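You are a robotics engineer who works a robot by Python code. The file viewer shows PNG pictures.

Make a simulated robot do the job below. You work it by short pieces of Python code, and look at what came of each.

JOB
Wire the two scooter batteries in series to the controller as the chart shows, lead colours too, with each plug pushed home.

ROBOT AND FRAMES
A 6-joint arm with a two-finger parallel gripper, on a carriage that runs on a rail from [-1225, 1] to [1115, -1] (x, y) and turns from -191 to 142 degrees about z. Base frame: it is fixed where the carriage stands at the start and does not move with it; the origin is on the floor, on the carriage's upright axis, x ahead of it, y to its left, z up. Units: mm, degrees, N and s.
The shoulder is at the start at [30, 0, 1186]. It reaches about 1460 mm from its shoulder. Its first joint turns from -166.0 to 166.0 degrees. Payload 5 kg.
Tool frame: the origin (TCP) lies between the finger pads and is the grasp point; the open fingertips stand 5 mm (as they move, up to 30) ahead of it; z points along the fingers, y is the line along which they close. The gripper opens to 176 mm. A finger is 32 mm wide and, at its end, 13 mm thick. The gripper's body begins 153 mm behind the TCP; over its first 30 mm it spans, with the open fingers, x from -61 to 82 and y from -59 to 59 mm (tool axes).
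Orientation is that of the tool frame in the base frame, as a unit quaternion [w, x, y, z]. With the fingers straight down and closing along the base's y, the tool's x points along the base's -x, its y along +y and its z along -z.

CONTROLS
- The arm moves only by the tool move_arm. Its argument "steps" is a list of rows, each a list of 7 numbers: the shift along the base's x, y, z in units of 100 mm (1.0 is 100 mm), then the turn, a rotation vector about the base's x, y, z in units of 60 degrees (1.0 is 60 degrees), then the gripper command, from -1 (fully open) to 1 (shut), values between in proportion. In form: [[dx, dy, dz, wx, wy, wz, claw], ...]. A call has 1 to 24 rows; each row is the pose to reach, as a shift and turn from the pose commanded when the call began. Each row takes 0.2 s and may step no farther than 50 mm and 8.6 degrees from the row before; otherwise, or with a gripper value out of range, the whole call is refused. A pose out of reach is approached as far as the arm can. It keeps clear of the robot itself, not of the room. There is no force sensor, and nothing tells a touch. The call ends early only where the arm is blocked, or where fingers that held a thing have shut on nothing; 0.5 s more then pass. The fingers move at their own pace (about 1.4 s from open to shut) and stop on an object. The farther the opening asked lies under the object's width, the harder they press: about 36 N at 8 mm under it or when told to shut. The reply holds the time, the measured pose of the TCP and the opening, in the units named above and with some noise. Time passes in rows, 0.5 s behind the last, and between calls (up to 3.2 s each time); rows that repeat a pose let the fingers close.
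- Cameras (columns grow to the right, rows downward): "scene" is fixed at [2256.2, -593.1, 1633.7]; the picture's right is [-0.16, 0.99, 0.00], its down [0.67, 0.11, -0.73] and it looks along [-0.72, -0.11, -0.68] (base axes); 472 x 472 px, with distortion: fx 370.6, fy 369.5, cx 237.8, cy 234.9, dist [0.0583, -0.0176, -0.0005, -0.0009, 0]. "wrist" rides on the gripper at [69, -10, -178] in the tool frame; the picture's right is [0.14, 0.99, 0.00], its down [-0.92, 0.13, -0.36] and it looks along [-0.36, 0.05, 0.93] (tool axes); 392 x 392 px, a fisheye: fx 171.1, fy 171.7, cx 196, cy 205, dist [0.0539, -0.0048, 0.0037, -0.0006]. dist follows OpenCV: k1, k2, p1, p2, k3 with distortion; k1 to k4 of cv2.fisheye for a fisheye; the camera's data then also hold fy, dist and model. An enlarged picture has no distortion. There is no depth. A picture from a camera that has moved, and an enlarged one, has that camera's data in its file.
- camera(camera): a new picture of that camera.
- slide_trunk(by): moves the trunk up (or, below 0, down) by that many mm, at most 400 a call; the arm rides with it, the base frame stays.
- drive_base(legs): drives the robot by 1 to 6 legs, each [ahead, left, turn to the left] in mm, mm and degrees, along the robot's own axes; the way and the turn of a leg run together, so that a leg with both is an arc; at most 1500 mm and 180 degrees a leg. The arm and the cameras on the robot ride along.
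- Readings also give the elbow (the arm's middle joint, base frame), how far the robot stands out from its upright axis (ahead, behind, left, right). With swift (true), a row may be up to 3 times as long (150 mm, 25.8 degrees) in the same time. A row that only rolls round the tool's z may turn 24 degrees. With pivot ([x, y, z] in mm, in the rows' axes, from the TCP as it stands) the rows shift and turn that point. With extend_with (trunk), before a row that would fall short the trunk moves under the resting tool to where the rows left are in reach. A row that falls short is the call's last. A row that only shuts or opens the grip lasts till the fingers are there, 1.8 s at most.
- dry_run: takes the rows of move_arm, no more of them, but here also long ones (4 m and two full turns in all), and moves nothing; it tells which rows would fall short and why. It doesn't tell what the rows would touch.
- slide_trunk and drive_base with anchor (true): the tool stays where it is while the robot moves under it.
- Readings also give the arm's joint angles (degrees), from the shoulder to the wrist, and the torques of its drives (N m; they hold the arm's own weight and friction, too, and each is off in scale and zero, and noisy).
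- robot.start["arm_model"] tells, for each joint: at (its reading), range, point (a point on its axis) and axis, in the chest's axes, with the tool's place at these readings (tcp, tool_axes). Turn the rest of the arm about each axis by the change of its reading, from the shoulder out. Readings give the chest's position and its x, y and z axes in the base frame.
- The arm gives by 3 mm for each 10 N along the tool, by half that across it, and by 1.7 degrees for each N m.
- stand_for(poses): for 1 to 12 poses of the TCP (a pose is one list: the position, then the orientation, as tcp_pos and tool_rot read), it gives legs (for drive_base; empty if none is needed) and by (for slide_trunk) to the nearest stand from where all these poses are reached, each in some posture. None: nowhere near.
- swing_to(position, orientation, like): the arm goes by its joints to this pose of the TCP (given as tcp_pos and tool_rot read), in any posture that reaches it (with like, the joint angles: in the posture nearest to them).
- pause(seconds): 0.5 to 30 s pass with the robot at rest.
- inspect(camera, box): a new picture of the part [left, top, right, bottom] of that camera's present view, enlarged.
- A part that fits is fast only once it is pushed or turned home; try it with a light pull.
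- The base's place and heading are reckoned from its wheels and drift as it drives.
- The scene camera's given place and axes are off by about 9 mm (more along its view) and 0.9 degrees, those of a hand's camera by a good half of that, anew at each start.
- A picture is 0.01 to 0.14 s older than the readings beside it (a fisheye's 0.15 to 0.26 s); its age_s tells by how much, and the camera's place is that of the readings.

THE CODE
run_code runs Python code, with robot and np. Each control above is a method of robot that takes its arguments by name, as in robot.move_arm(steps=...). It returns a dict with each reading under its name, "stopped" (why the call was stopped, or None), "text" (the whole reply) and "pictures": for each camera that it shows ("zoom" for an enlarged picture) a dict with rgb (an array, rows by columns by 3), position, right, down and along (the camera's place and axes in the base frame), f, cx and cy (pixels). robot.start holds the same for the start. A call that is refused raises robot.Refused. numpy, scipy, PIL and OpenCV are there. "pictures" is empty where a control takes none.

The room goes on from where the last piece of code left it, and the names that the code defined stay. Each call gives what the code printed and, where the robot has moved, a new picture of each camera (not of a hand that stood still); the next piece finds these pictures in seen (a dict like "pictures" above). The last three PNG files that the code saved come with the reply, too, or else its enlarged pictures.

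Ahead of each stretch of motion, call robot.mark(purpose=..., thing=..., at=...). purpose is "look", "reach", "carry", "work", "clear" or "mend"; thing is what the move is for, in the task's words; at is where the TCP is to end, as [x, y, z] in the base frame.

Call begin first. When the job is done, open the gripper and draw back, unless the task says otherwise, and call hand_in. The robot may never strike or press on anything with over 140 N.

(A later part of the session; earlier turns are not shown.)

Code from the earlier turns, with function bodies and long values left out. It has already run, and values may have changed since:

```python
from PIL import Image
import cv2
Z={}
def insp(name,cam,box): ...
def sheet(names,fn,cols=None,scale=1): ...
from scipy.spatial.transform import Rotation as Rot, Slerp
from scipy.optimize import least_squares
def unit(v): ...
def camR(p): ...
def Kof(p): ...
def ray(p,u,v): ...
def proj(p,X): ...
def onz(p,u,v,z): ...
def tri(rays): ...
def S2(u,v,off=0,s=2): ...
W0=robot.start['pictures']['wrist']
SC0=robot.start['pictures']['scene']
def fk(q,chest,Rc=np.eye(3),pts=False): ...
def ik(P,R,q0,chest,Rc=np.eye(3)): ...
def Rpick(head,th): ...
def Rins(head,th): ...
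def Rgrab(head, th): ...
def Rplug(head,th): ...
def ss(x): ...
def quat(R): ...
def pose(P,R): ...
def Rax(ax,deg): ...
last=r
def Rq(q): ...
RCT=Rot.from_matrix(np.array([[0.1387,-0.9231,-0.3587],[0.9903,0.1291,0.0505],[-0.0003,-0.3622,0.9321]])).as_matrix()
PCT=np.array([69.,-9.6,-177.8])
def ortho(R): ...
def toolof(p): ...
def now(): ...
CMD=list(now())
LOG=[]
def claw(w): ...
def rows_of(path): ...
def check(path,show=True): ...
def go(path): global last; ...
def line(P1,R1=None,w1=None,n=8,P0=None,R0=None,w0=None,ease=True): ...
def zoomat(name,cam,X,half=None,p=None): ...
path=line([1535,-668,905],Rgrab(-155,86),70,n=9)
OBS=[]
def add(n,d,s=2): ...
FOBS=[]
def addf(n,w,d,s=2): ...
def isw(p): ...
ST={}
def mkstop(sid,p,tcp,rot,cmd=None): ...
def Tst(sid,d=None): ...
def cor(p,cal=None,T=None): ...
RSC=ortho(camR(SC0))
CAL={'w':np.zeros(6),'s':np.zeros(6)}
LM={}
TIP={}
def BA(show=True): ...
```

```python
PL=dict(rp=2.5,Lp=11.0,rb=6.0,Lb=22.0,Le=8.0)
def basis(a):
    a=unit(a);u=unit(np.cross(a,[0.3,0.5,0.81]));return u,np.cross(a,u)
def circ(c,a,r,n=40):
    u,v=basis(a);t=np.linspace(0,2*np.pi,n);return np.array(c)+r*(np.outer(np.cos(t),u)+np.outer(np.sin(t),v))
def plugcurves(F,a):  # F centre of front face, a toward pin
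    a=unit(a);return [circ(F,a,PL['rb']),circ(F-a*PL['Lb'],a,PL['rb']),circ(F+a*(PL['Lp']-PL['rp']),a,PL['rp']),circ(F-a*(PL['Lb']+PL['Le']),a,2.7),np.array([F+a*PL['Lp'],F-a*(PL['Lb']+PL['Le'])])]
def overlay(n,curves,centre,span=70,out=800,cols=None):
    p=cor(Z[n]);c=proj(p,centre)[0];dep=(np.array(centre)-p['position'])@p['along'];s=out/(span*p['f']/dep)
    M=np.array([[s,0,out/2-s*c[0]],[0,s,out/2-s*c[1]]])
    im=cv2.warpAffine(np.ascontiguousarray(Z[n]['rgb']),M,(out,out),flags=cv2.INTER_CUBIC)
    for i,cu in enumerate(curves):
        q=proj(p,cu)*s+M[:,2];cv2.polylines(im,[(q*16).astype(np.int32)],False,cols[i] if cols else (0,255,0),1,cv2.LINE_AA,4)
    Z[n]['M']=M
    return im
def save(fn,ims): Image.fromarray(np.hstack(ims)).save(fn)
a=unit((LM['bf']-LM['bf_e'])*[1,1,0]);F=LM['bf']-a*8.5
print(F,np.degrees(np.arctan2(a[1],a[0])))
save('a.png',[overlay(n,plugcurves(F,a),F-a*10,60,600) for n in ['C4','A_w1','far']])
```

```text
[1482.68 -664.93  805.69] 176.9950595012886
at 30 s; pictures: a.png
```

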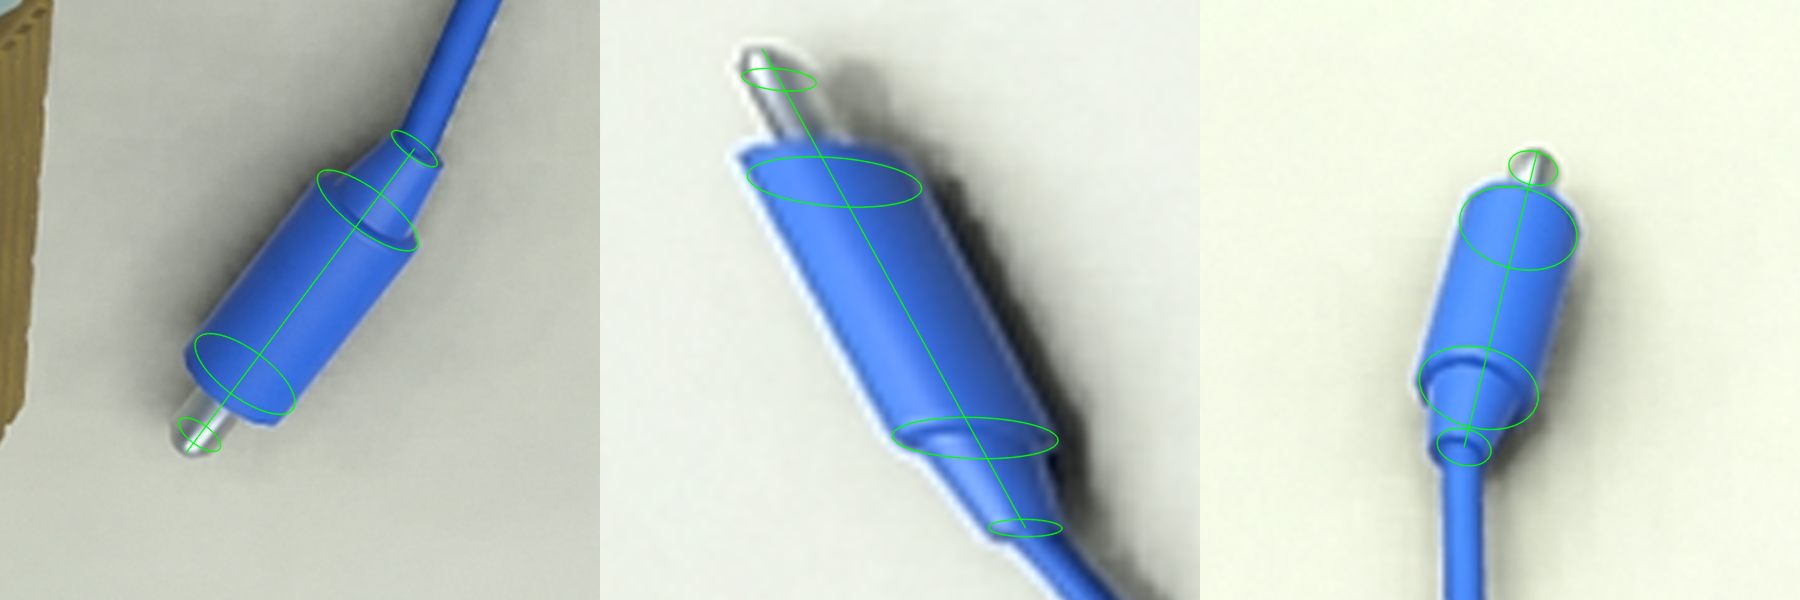

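```python
PL.update(Lp=10.,Lb=24.)
ZT=799.6
def head(a): return np.degrees(np.arctan2(a[1],a[0]))
def grasp(F,a,th,back=20.,clear=0.7,ztip=29.5):
    R=Rgrab(head(a),th);T=np.array(F)-back*unit(a);T[2]=ZT+clear+16*np.cos(np.radians(th))
    return T-R@[0,0,ztip],R
SID=[None]
def stop(sid):
    p=robot.camera(camera='wrist')['pictures']['wrist'];mkstop(sid,p,last['tcp_pos'],last['tool_rot'],(CMD[0].copy(),CMD[1].copy()));SID[0]=sid
    p['sid']=sid;Z[sid]=p
def zw(n,X,half=None):
    z=zoomat(SID[0]+n,'wrist',X,half,cor(Z[SID[0]]));z['sid']=SID[0];return SID[0]+n
def zs(n,X,half=None):
    z=zoomat(SID[0]+n,'scene',X,half,cor(SC0));z['sid']=SID[0];return SID[0]+n
def tl(x): P,R=Tst(SID[0]);return P+R@np.array(x,float)
F=LM['bf']-a*7.0
Pg,Rg=grasp(F,a,88);print(Pg)
path=line(Pg+[0,0,16],Rg,23,n=6);check(path)
robot.mark(purpose='reach',thing='blue lead, first plug',at=Pg.tolist())
go(path);stop('D')
ns=[zw('1',tl([0,0,35])),zw('2',(LM['s2m']+LM['p2'])/2),zw('3',(LM['cm']+LM['pc'])/2),zw('4',(LM['kf']+LM['rf_e'])/2)]
sheet(ns,'a.png',2,2);sheet([zs('s',F)],'b.png',1,2)
```

```text
[1502.18 -665.96  830.34]
rows 6 step 13.7 5.7 qmin [115.  47.   0.  99.  -7.  30. 102.   0.] qmax [117.  50.   0. 101.  -3.  35. 125.   0.] dq [1. 1. 0. 0. 1. 1. 5. 0.] every row is in reach
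t 31.3 P [1502.46 -665.72  845.95] err [ 0.28  0.24 -0.39] rot err [ 0.04  0.18 -0.24] w 22.6 q [117.3, 50.0, 0.0, 101.2, -3.6, 30.0, 125.6] tq [3.5, -70.42, 4.81, -26.63, 0.84, 0.08, -0.48] chest z 1185.5
at 31 s; pictures: scene, wrist, a.png, b.png
```

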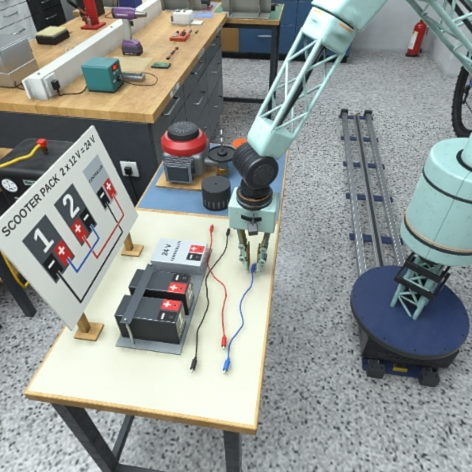

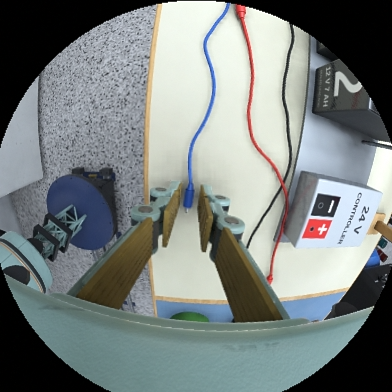

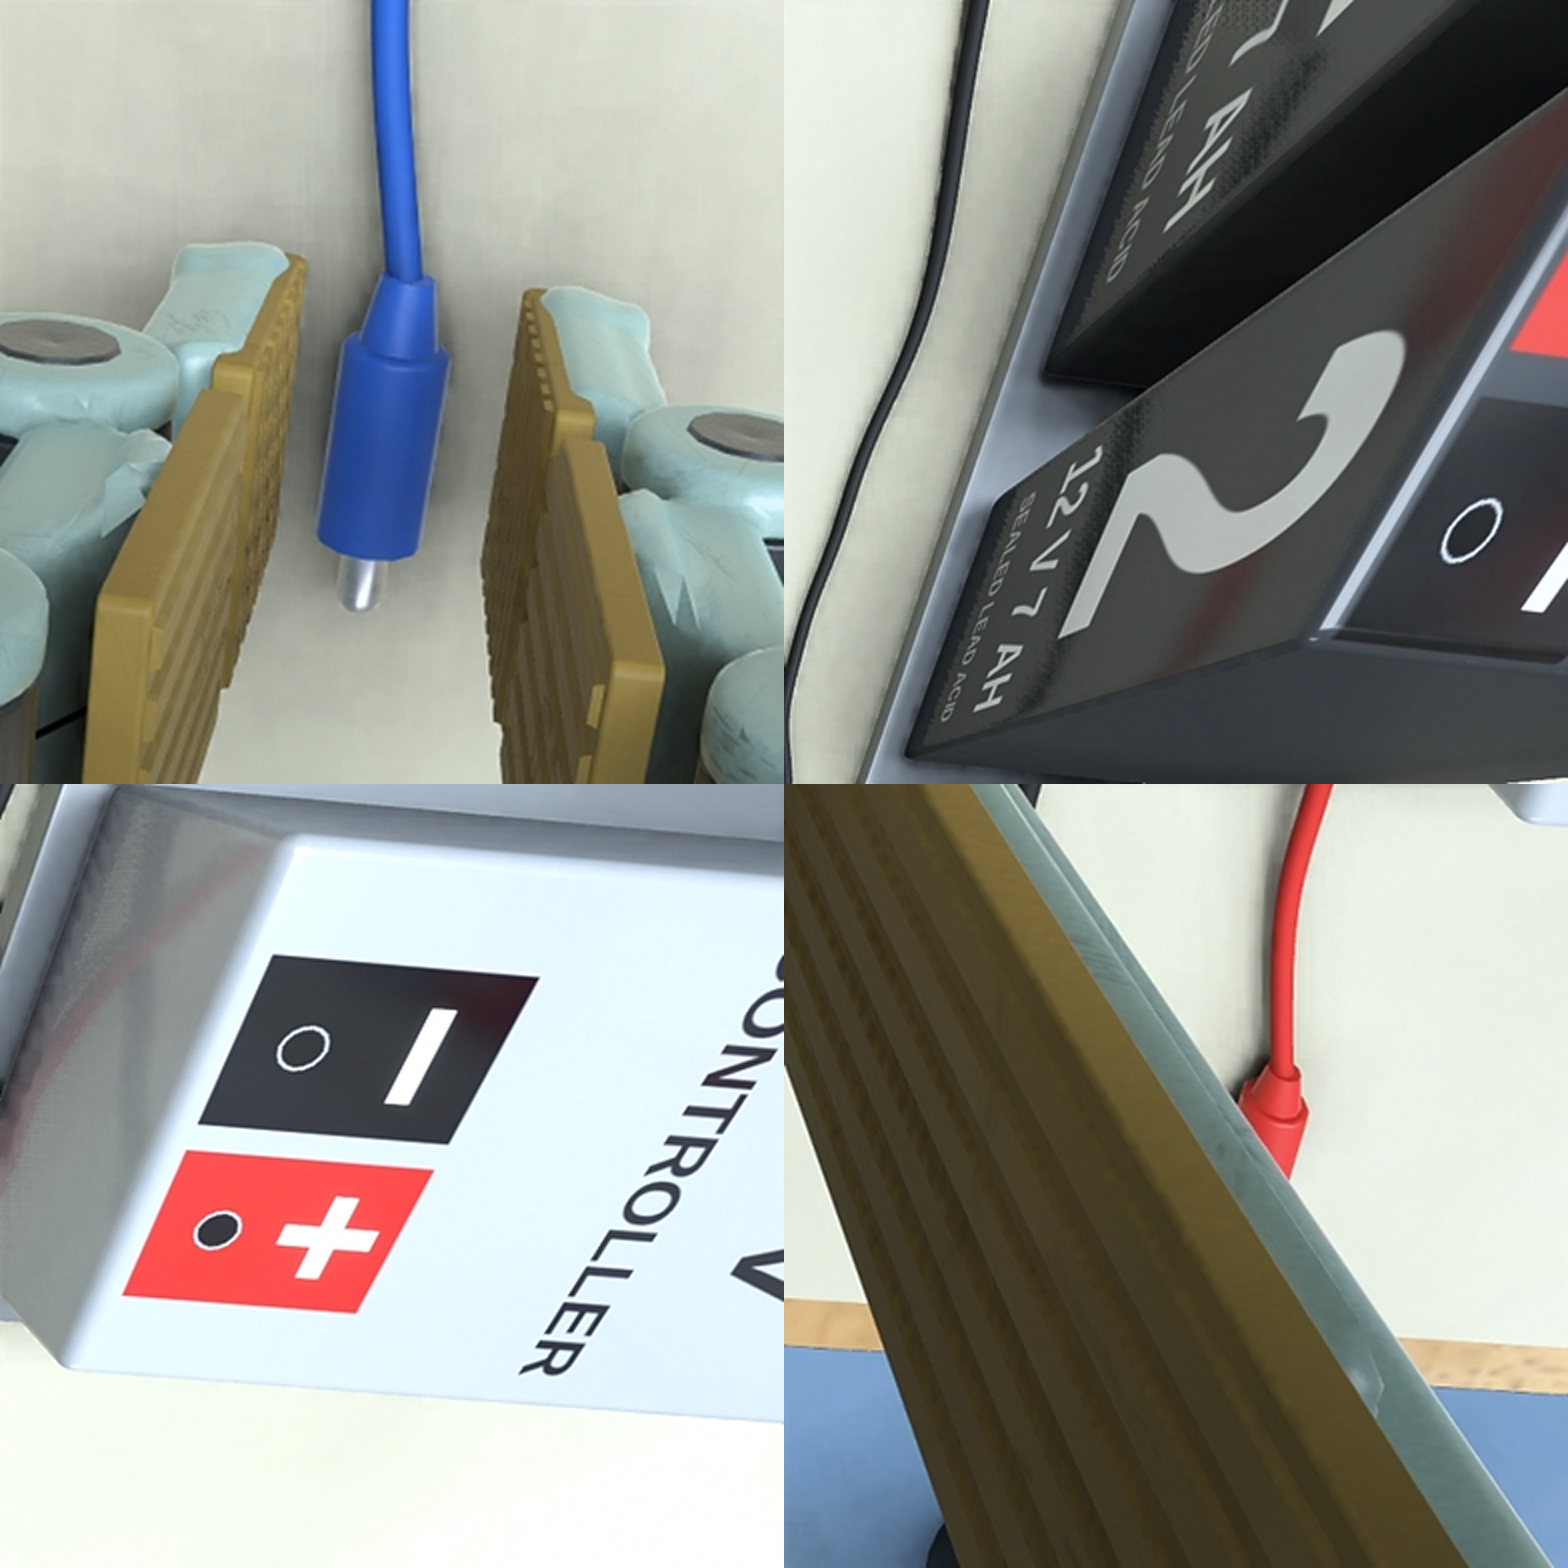

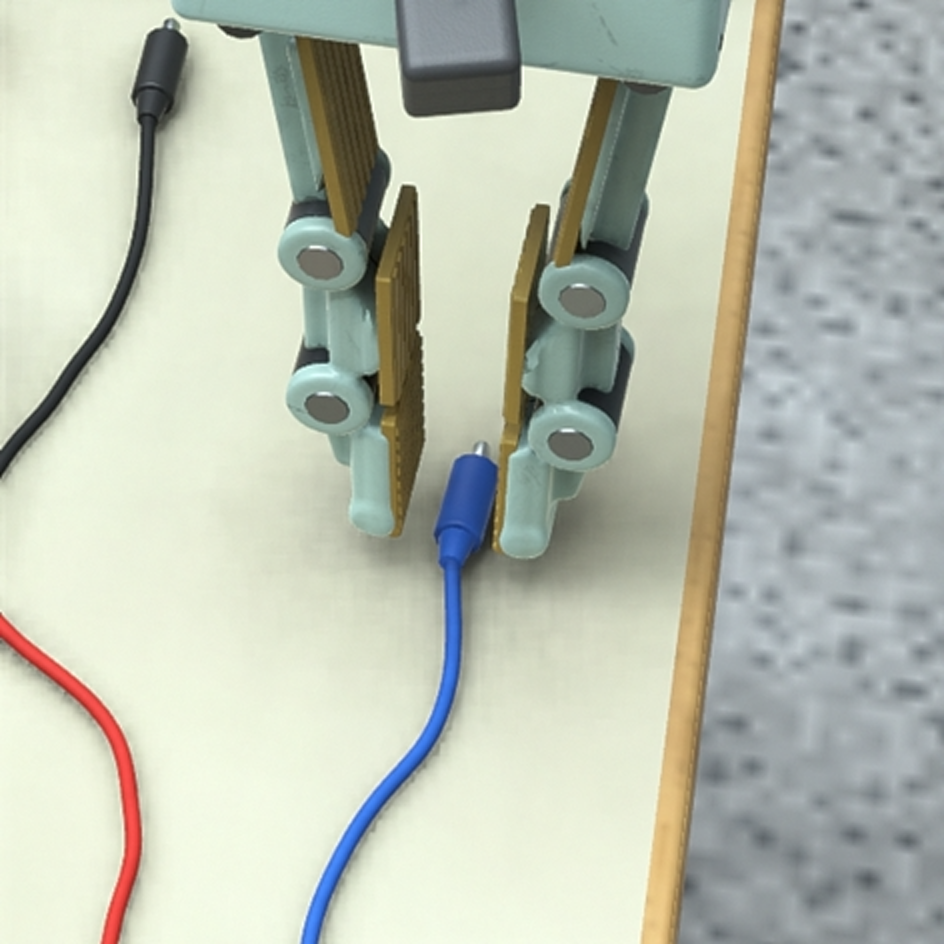

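```python
add('D1',dict(bf=(360,593),bf_e=(406,286)));add('D2',dict(s2m=(1472,531)));add('D3',dict(cm=(302,1049),cp=(217,1230),mc=(421,1058),pc=(327,1238)))
addf('D1',23,{(1,-1):(306,260),(1,1):(523,290),(-1,1):(481,562)});addf('Ds',23,{(1,1):(402,535),(1,-1):(493,549),(-1,1):(425,437)})
BA()
a=unit((LM['bf']-LM['bf_e'])*[1,1,0]);F=LM['bf']-a*7.3;print(F,head(a))
save('a.png',[overlay(n,plugcurves(F,a),F-a*10,60,700) for n in ['D1','Ds']])
```

```text
wrist [-1.91  6.71  5.67 -0.23  0.24 -0.34] [0.31 0.32 0.67 0.07 0.08 0.08]
scene [-7.53 11.21 -3.34  0.68 -0.55  0.41] [1.59 2.06 1.7  0.06 0.11 0.08]
pad 31.54202118133428 [23, 70, 141, 176] [29.46 -0.12 29.97  0.55 18.16  0.54  4.94 -0.15] [0.77 0.34 0.74 0.34 0.8  0.52 0.4  0.47]
A [-0.17 -0.02 -0.23 -0.04 -0.01 -0.06] vs cmd [-0.46  0.16 -0.67] [-0.03 -0.04 -0.07]
B [-0.4  -0.07  0.67  0.03 -0.06 -0.09] vs cmd [-2.15  0.63 -0.04] [ 0.05 -0.15 -0.14]
C [ 0.77  0.54 -0.54  0.05  0.06  0.22] vs cmd [-0.57 -0.15 -0.36] [ 0.18 -0.16  0.15]
D [-0.19 -0.46  0.11 -0.03 -0.02 -0.09] vs cmd [-0.44 -0.81  0.05] [ 0.02  0.16 -0.32]
T1 [1936.63 -609.2   796.96] [1.03 0.84 1.29]
bf [1474.19 -664.14  805.78] [0.57 0.46 0.89]
bf_e [1512.27 -666.37  805.47] [0.52 0.45 1.  ]
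bn [1834.13 -689.81  805.59] [0.61 0.63 0.87]
cm [1516.05 -829.09  849.32] [0.58 0.66 0.88]
cp [1482.19 -829.18  849.23] [0.64 0.67 0.89]
kf [1326.26 -769.86  805.66] [1.06 0.73 0.91]
kf_e [1364.65 -769.33  805.11] [1.3  0.86 1.46]
kn [1843.67 -766.18  805.73] [0.67 0.75 0.88]
m1 [1764.22 -847.91  899.15] [0.6  0.77 0.82]
m2 [1642.52 -848.09  899.17] [0.53 0.71 0.82]
mc [1516.04 -848.84  848.98] [0.61 0.69 0.88]
p1 [1730.14 -848.    899.09] [0.57 0.75 0.82]
p2 [1676.5  -847.99  899.25] [0.54 0.72 0.82]
pc [1482.14 -848.84  848.94] [0.65 0.71 0.89]
rf [1317.22 -829.36  805.7 ] [1.05 0.83 0.91]
rf_e [1355.3  -826.33  805.12] [1.24 0.96 1.34]
rn [1772.88 -703.75  805.61] [0.59 0.61 0.88]
s1m [1764.11 -828.45  899.42] [0.58 0.74 0.81]
s1p [1730.42 -828.2   899.52] [0.55 0.72 0.81]
s2m [1642.68 -828.61  899.44] [0.5  0.67 0.8 ]
s2p [1676.45 -828.59  899.5 ] [0.52 0.69 0.81]
rms 0.29075426648333275 [('far', 'bf', 0.48), ('far', 'kf_e', 0.65), ('A_w1', 'bf', 0.52), ('A_w2', 'bn', 0.55), ('B6', 'rf_e', 0.46), ('B6', 'kf_e', 0.72), ('C4', 'bf_e', 0.65), ('C5', 'bn', 0.59), ('C5', 'kn', 0.46), ('D1', 'bf_e', 0.53), ('w_f2', (-1, 1), 0.46), ('B5', (-1, 1), 0.54), ('Ds', (1, 1), 0.5)]
[1481.48 -664.56  805.78] 176.64276767048926
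at 31 s; pictures: a.png
```

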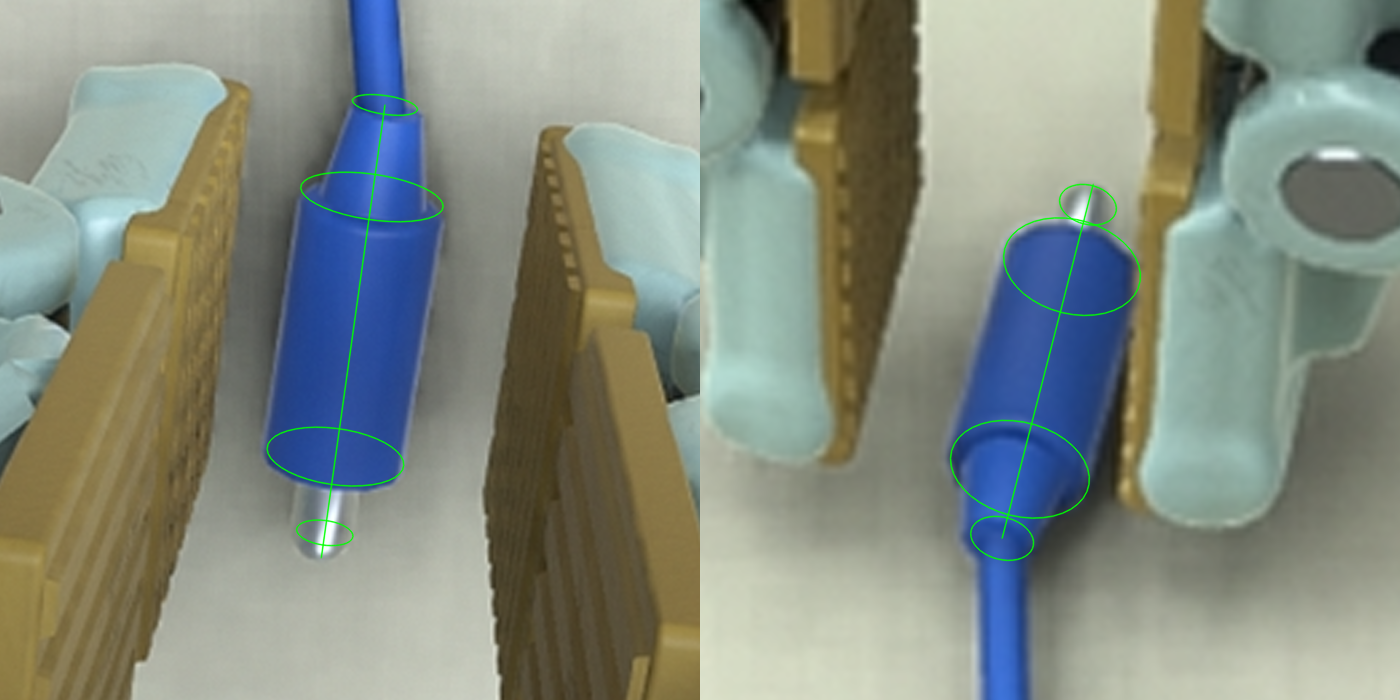

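```python
Pg,Rg=grasp(F,a,88);print(Pg,CMD[0])
path=line(Pg,Rg,23,n=3)+[(Pg,Rg,0)]
go(path);stop('E')
zw('1',tl([-8,0,25]));zs('s',F)
save('a.png',[overlay(n,plugcurves(F,a),F-a*10,60,700) for n in ['E1','Es']])
```

```text
[1502.47 -665.8   830.34] [1502.18 -665.96  846.34]
t 33.2 P [1502.66 -666.5   829.97] err [ 0.19 -0.71 -0.37] rot err [-0.04  0.12  0.08] w 12.5 q [117.3, 51.2, 0.0, 101.3, -3.7, 28.7, 125.7] tq [4.14, -70.83, 5.08, -26.48, 0.76, 0.09, -0.56] chest z 1185.5
at 33 s; pictures: scene, wrist, a.png
```

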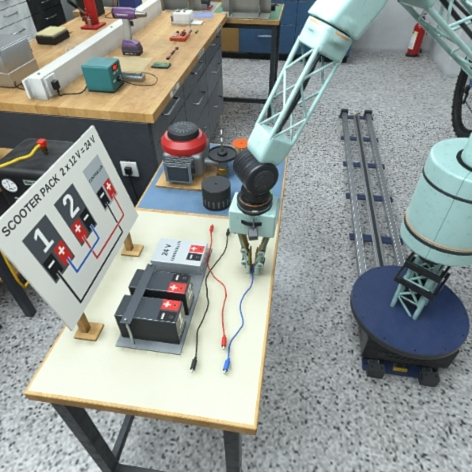

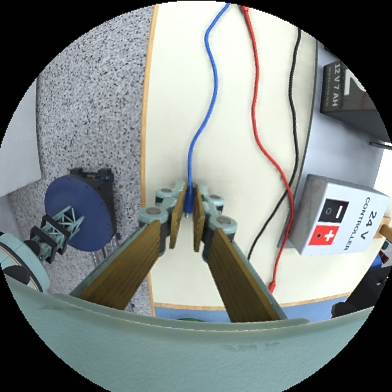

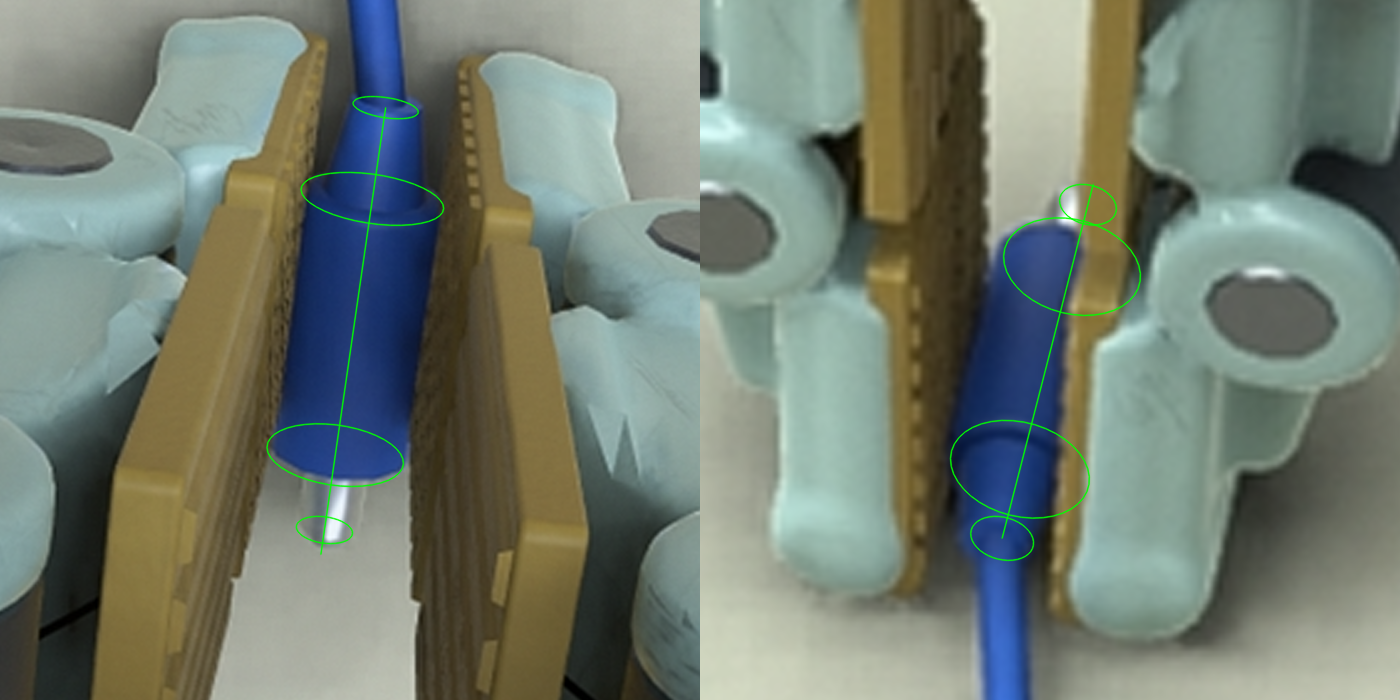

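```python
def bez(Ps,s):
    Ps=[np.array(p,float) for p in Ps]
    while len(Ps)>1: Ps=[p*(1-s)+q*s for p,q in zip(Ps,Ps[1:])]
    return Ps[0]
def ease(s): return 0.45*s+0.55*ss(s)
BOX=[([1627,-966,0],[1692,-814,899.5]),([1715,-966,0],[1780,-814,899.5]),([1452,-950,0],[1548,-812,849.3]),([740,-1130,0],[1945,-600,799.6]),([1130,-760,0],[1250,-640,865]),([1130,-900,0],[1260,-780,890])]
def sdist(X):
    d=[]
    for lo,hi in BOX:
        q=np.maximum(np.array(lo)-X,X-np.array(hi));d.append(np.linalg.norm(np.maximum(q,0),axis=-1)+np.minimum(q.max(-1),0))
    return np.min(d,axis=0)
def clear(path):
    body=np.array([[x,y,z] for x in(-61,0,82) for y in(-60,0,60) for z in(-153,-200,-255)],float);o=[]
    for P,R,w in path:
        w=max(w,12);fing=np.array([[x,y,z] for x in(-16,16) for y in(-w/2-13,0,w/2+13) for z in(29.5,0)]+[[x,y,z] for x in(-19,19) for y in(-w/2-24,w/2+24) for z in(-15,-60,-100)])
        o.append([sdist(P+fing@R.T).min(),sdist(P+body@R.T).min(),sdist(P+R@[0,0,-333])-75])
    o=np.array(o);print('clear fingers',o[:,0].round(0),'body',o[:,1].min().round(0),'wrist',o[:,2].min().round(0))
def carry(Ft,th,h0,S,hins,hover=7.,n=18,up0=130,up1=45,yaw=(0,1),pit=(0.03,1),th1=None):
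    F0=CMD[0]+CMD[1]@Ft;F1=np.array(S)+[0,0,PL['Lp']+hover];out=[];th1=th+90 if th1 is None else th1
    for i in range(1,n+1):
        s=ease(i/n);sy=np.clip((s-yaw[0])/(yaw[1]-yaw[0]),0,1);sp=np.clip((s-pit[0])/(pit[1]-pit[0]),0,1)
        R=Rgrab(h0+(hins+180-h0)*sy,th+(th1-th)*sp);Fp=bez([F0,F0+[0,0,up0],F1+[0,0,up1],F1],s)
        out.append((Fp-R@Ft,R,0))
    return out
Ft=Rg.T@(F-Pg);print(Ft);Ft[1]=0;Ft[0]+=0.4
path=carry(Ft,88,head(a),LM['s2m'],-42,yaw=(0.15,1),n=17);Q=check(path);clear(path);print(Q.round(0))
```

```text
[-20.16  -0.    25.28]
rows 17 step 24.3 7.7 qmin [117.  44.   0. 101.  -4.  25.   1.   0.] qmax [129.  65.   0. 114. 154.  87. 126.   0.] dq [ 2.  3.  0.  1. 16.  8. 13.  0.] every row is in reach
clear fingers [13. 29. 46. 64. 81. 97. 95. 82. 71. 58. 47. 39. 37. 33. 29. 24. 21.] body 67.0 wrist 74.0
[[117.  51.   0. 101.  -4.  29. 126.   0.]
 [117.  50.   0. 101.  -3.  30. 125.   0.]
 [119.  48.   0. 103.   4.  28. 118.   0.]
 [121.  47.   0. 104.  13.  26. 108.   0.]
 [122.  46.   0. 105.  25.  26.  97.   0.]
 [124.  44.   0. 106.  39.  25.  85.   0.]
 [126.  44.   0. 107.  55.  26.  72.   0.]
 [127.  44.   0. 108.  71.  27.  59.   0.]
 [128.  44.   0. 109.  87.  30.  46.   0.]
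 [129.  46.   0. 110. 102.  34.  34.   0.]
 [129.  47.   0. 112. 114.  40.  25.   0.]
 [129.  49.   0. 113. 125.  47.  17.   0.]
 [128.  52.   0. 114. 133.  55.  12.   0.]
 [128.  55.   0. 114. 140.  62.   8.   0.]
 [127.  58.   0. 114. 145.  70.   5.   0.]
 [126.  61.   0. 114. 149.  77.   3.   0.]
 [125.  63.   0. 114. 152.  83.   1.   0.]
 [124.  65.   0. 114. 154.  87.   1.   0.]]
at 33 s; pictures: scene, wrist
```

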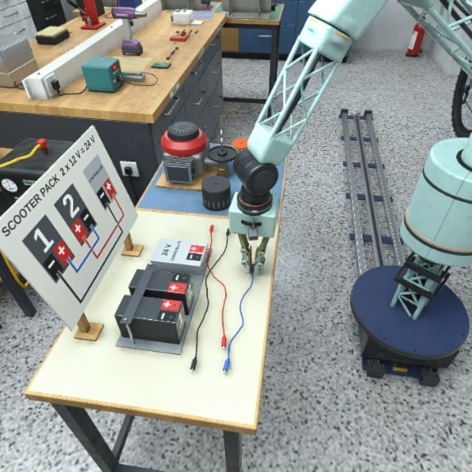

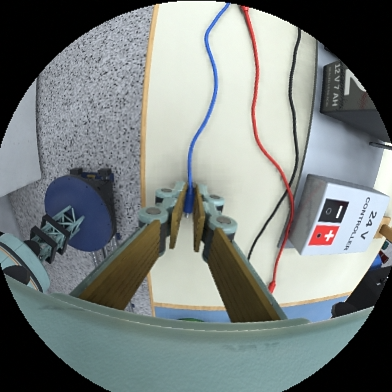

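```python
path=carry(Ft,88,head(a),LM['s2m'],-38,yaw=(0.15,1),n=17,hover=7)
robot.mark(purpose='carry',thing='blue lead plug to battery 2 minus',at=path[-1][0].tolist())
go(path);stop('F')
at=np.array([-np.sin(np.radians(88)),0,np.cos(np.radians(88))])
def look(S,span=60):
    P,R=Tst(SID[0]);Fw=P+R@Ft;aw=R@at
    ns=[zw('1',Fw+aw*8),zs('s',Fw)]
    save('a.png',[overlay(n,plugcurves(Fw,aw)+[circ(S,[0,0,1],3.7)],Fw+aw*4,span,800) for n in ns])
    sheet(ns,'b.png',2,2)
look(LM['s2m'])
```

```text
t 37.8 P [1623.4  -811.84  936.56] err [ 0.08  1.63 -0.51] rot err [ 0.22 -0.03  0.02] w 11.9 q [126.3, 65.3, 0.0, 112.2, 148.2, 85.8, 1.5] tq [4.8, -71.36, 5.24, -16.45, 0.81, 2.22, -0.38] chest z 1185.5
at 38 s; pictures: scene, wrist, a.png, b.png
```

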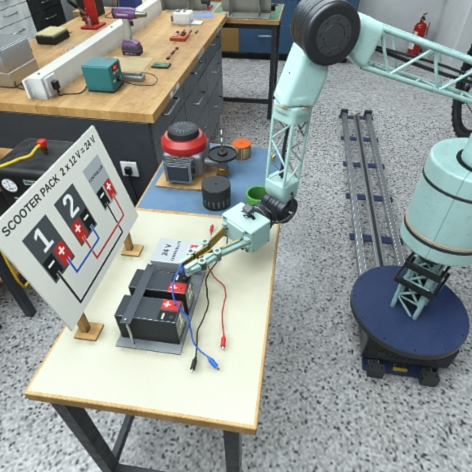

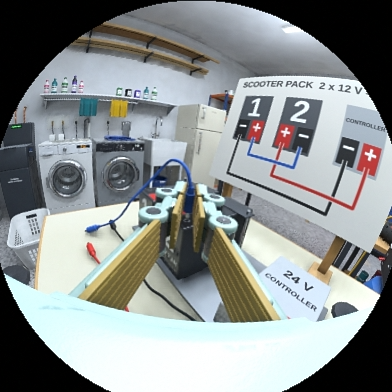

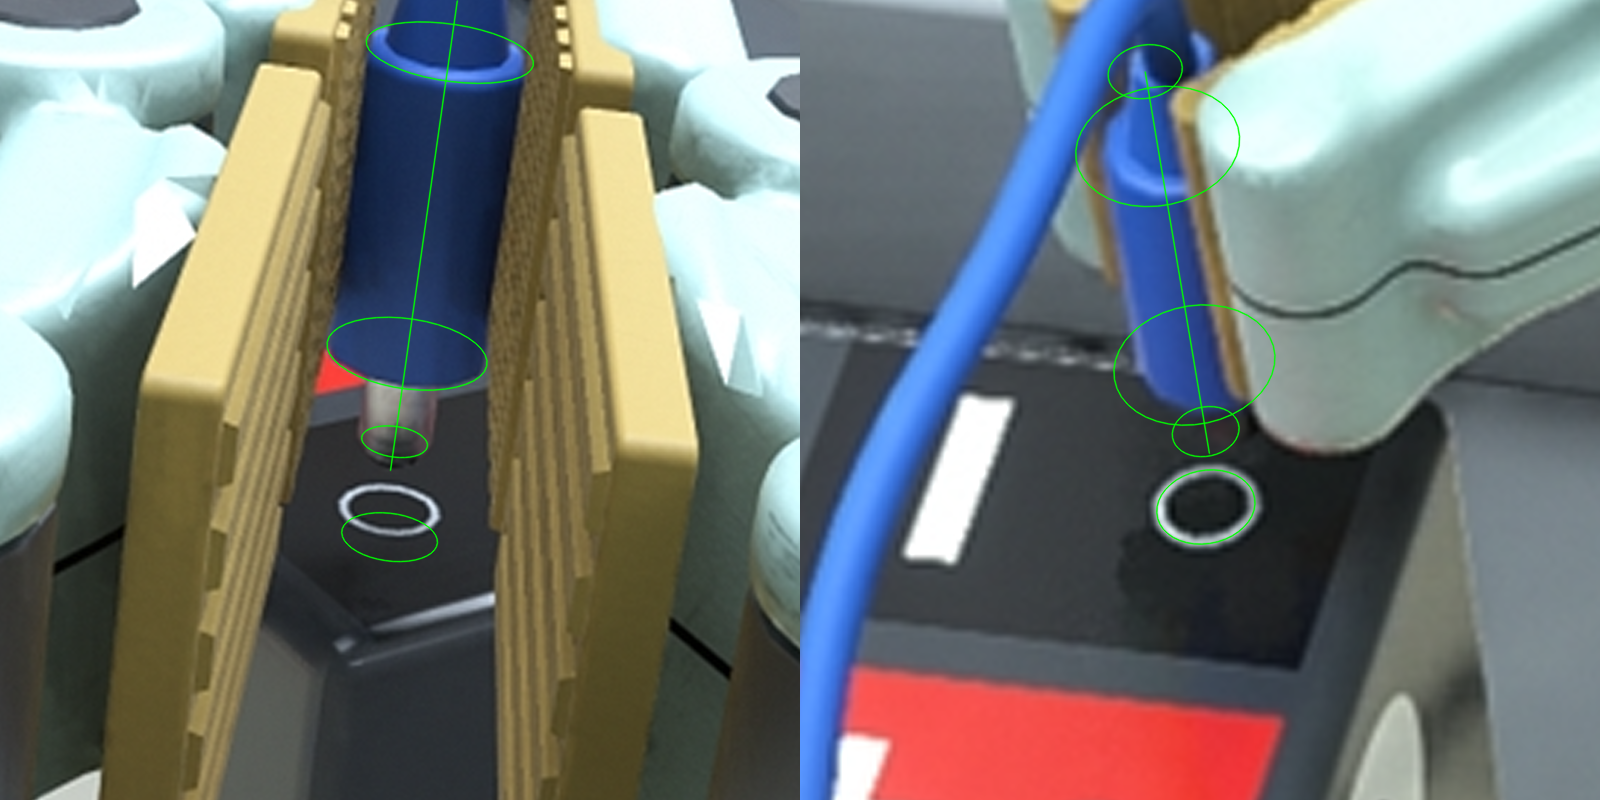

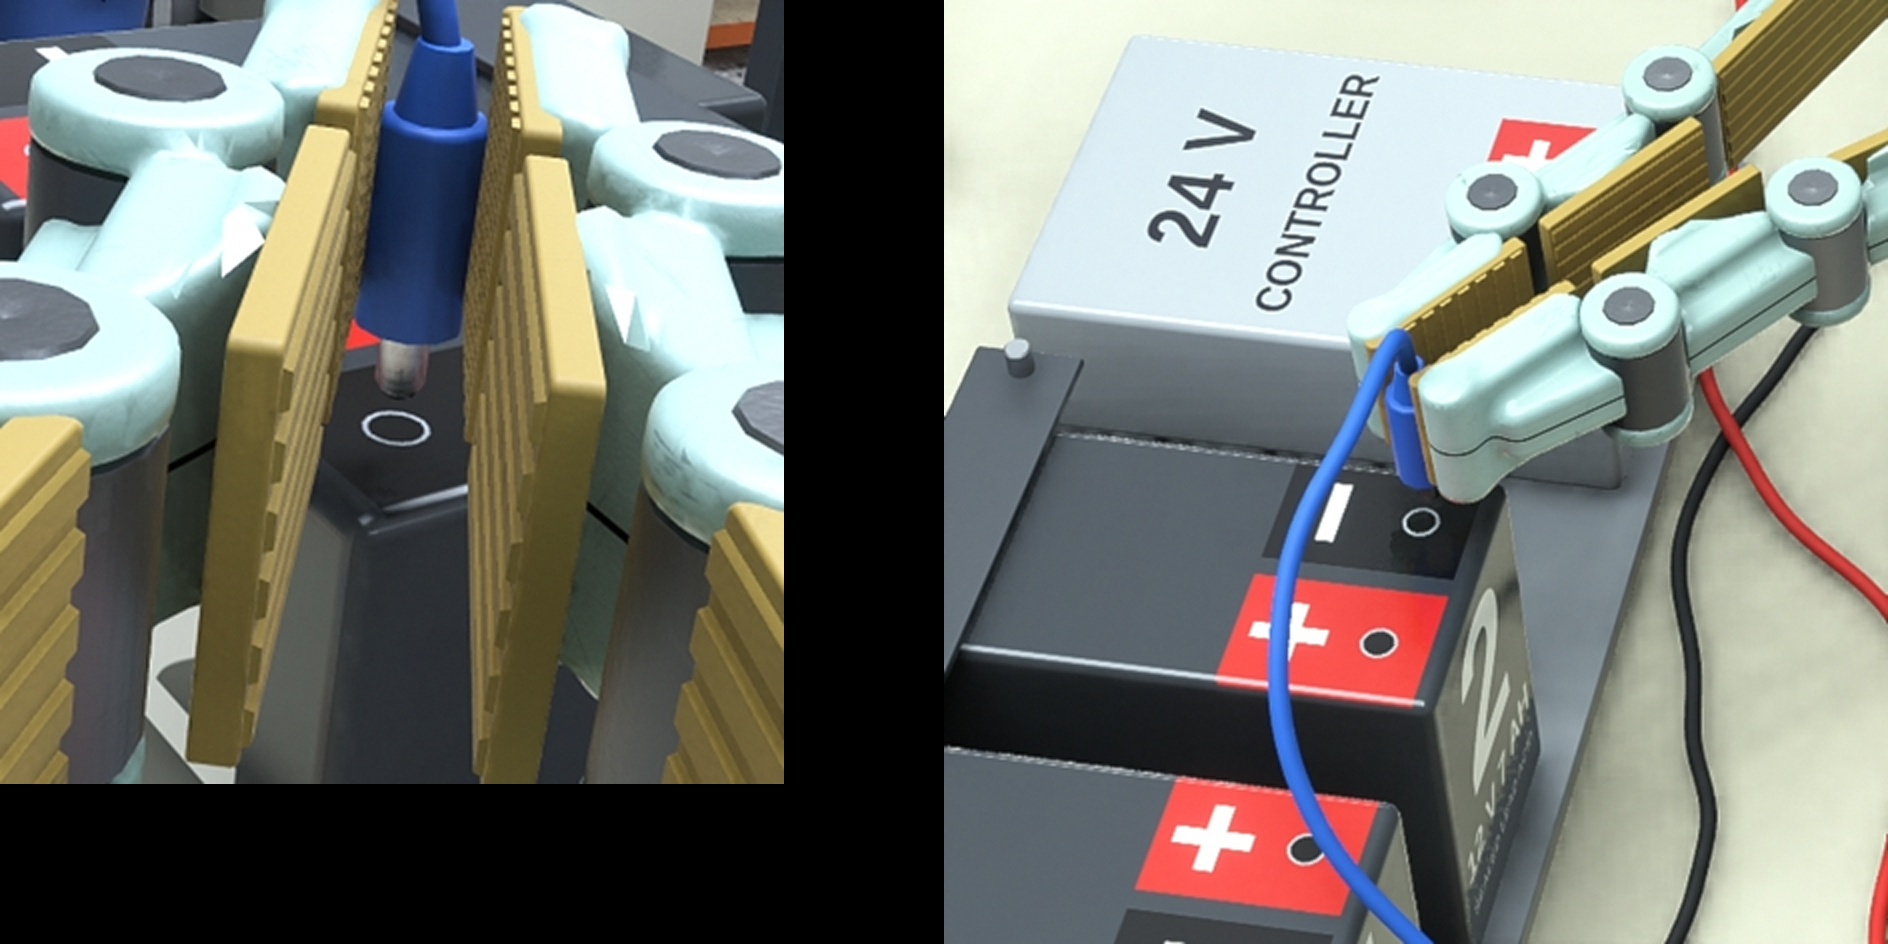

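```python
def offset(S,dw,ds,span=60):
    # dw, ds: (plug seen - plug drawn) - (socket seen - socket drawn), overlay px, wrist and scene
    P,R=Tst(SID[0]);Fw=P+R@Ft;aw=R@at;tip=Fw+aw*PL['Lp'];A=[];b=[]
    for n,d in ((SID[0]+'1',dw),(SID[0]+'s',ds)):
        if d is None: continue
        p=cor(Z[n]);s=Z[n]['M'][0,0];A+=list(((proj(p,tip+np.eye(3))-proj(p,tip))*s).T);b+=list(d)
    A=np.vstack([A,np.eye(3)*1.0]);b=np.r_[b,0,0,0]
    dl=np.linalg.lstsq(A,b,rcond=None)[0];e=tip+dl-S
    print('shift',dl,'res px',(A@dl-b)[:-3],'tip - socket',e,'tool vs cmd',P+dl-CMD[0],'axis',aw*57.3)
    return e,dl
e,dl=offset(LM['s2m'],(4,23),(21,-7))
P,R=Tst('F');Fw=P+R@Ft+dl
im=overlay('Fs',plugcurves(Fw,R@at),Fw,45,800);im2=overlay('Fs',[],Fw,45,800)
save('a.png',[im,(255*(im2/255.)**0.5).astype(np.uint8)])
```

```text
shift [-1.8   0.91 -0.94] res px [-1.81  0.82 -1.6  -1.26] tip - socket [-1.93  1.83  5.13] tool vs cmd [-1.97  1.72 -1.83] axis [  0.07   0.22 -57.3 ]
at 38 s; pictures: a.png
```

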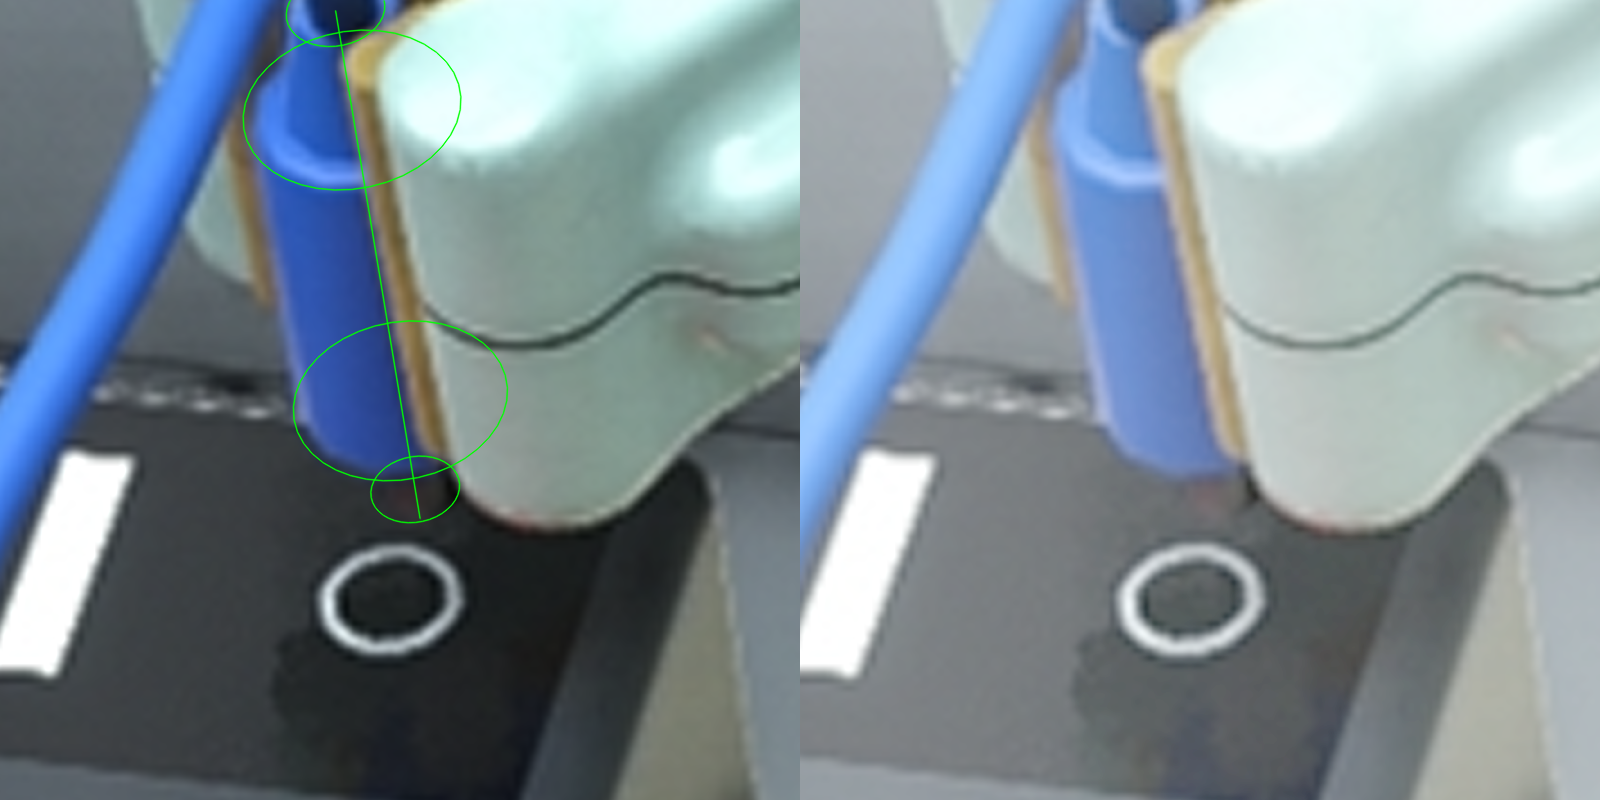

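```python
P0=CMD[0].copy();c=np.array([2.05,-1.9,0])
robot.mark(purpose='work',thing='push blue plug home in battery 2 minus',at=(P0+c-[0,0,17]).tolist())
go([(P0+c-[0,0,2],CMD[1],0),(P0+c-[0,0,5.5],CMD[1],0)]);stop('G')
Ft=Ft+CMD[1].T@np.array([-1.9,1.5,0]);Ft[1]=0.3;print(Ft)
look(LM['s2m'])
```

```text
t 38.6 P [1625.87 -815.43  930.25] err [ 0.51 -0.05 -1.32] rot err [-0.2  -0.13  0.09] w 11.9 q [126.2, 66.1, 0.0, 111.5, 148.3, 86.2, 1.2] tq [3.49, -72.02, 4.44, -18.26, 0.76, 2.37, -0.45] chest z 1185.5
[-19.84   0.3   22.86]
at 39 s; pictures: scene, wrist, a.png, b.png
```

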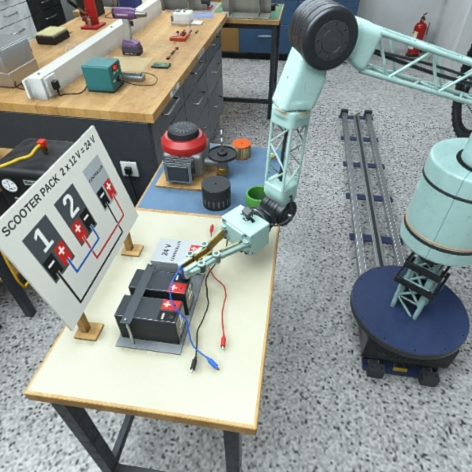

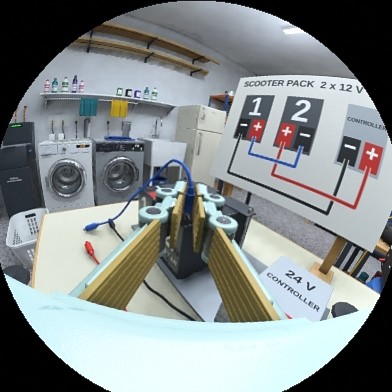

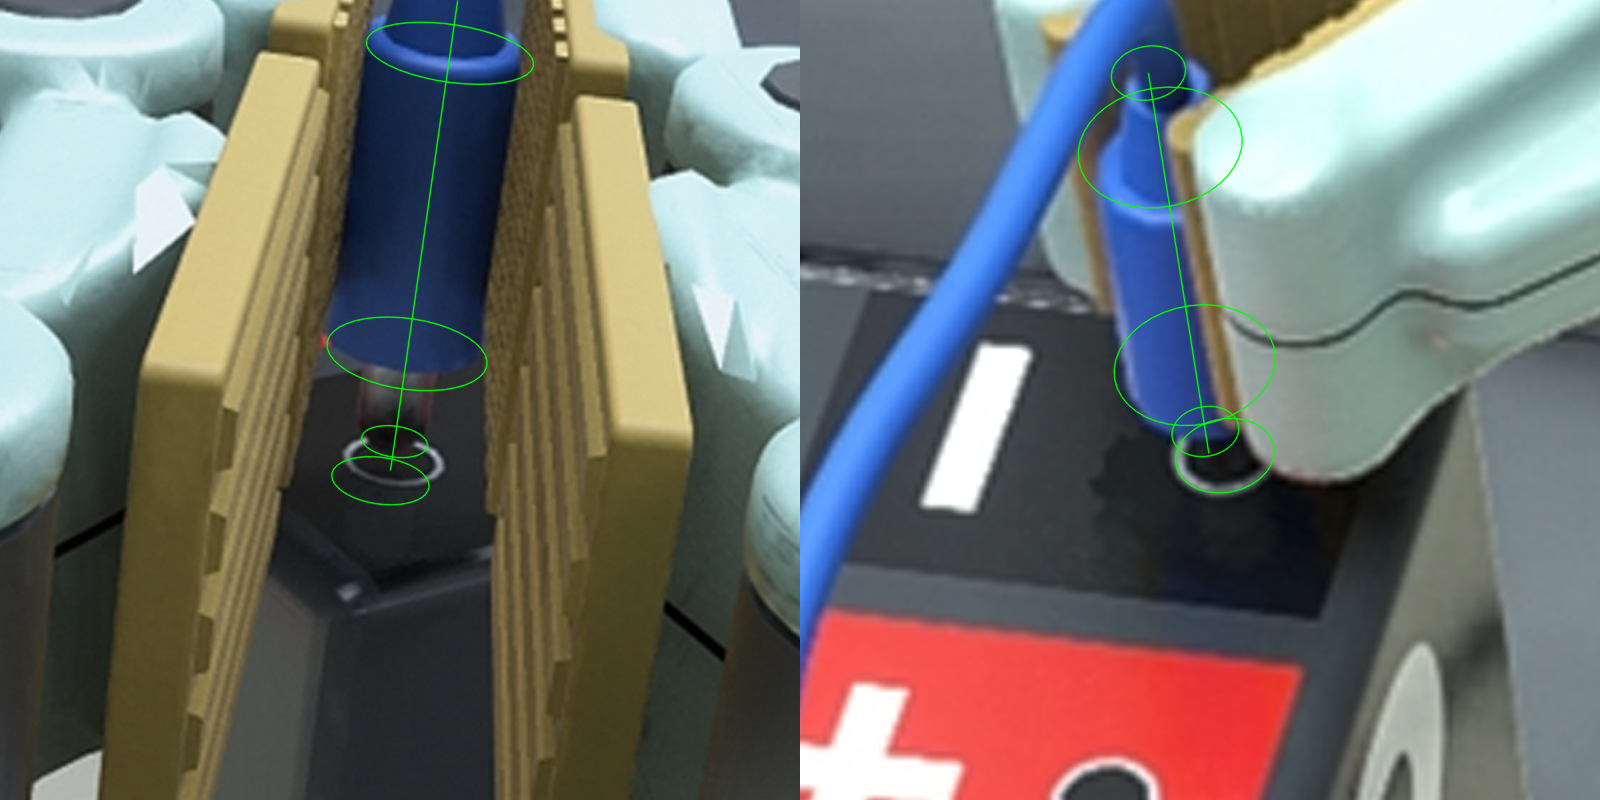

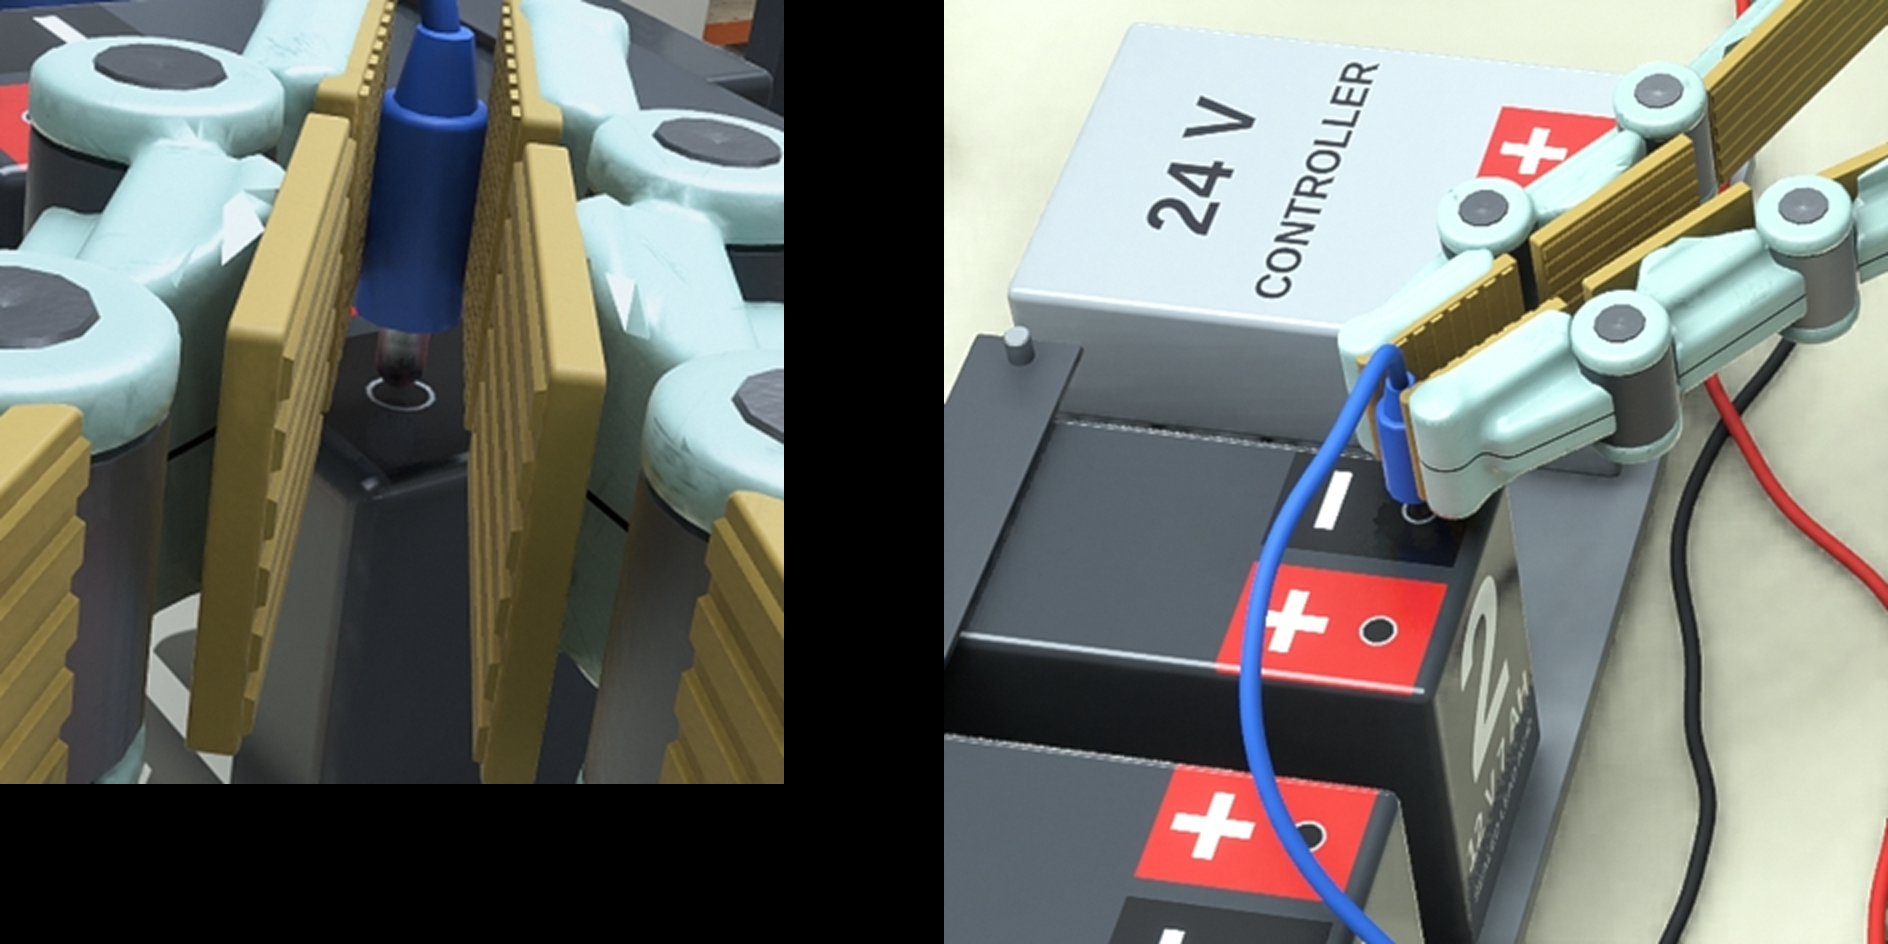

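```python
e,dl=offset(LM['s2m'],(-14,3),(14,18))
```

```text
shift [ 0.81  0.99 -0.64] res px [-3.74  1.98 -3.24 -2.86] tip - socket [ 1.16 -0.12 -0.19] tool vs cmd [ 1.14  0.65 -1.78] axis [  0.13  -0.21 -57.3 ]
at 39 s; pictures: none, as the robot has not moved
```

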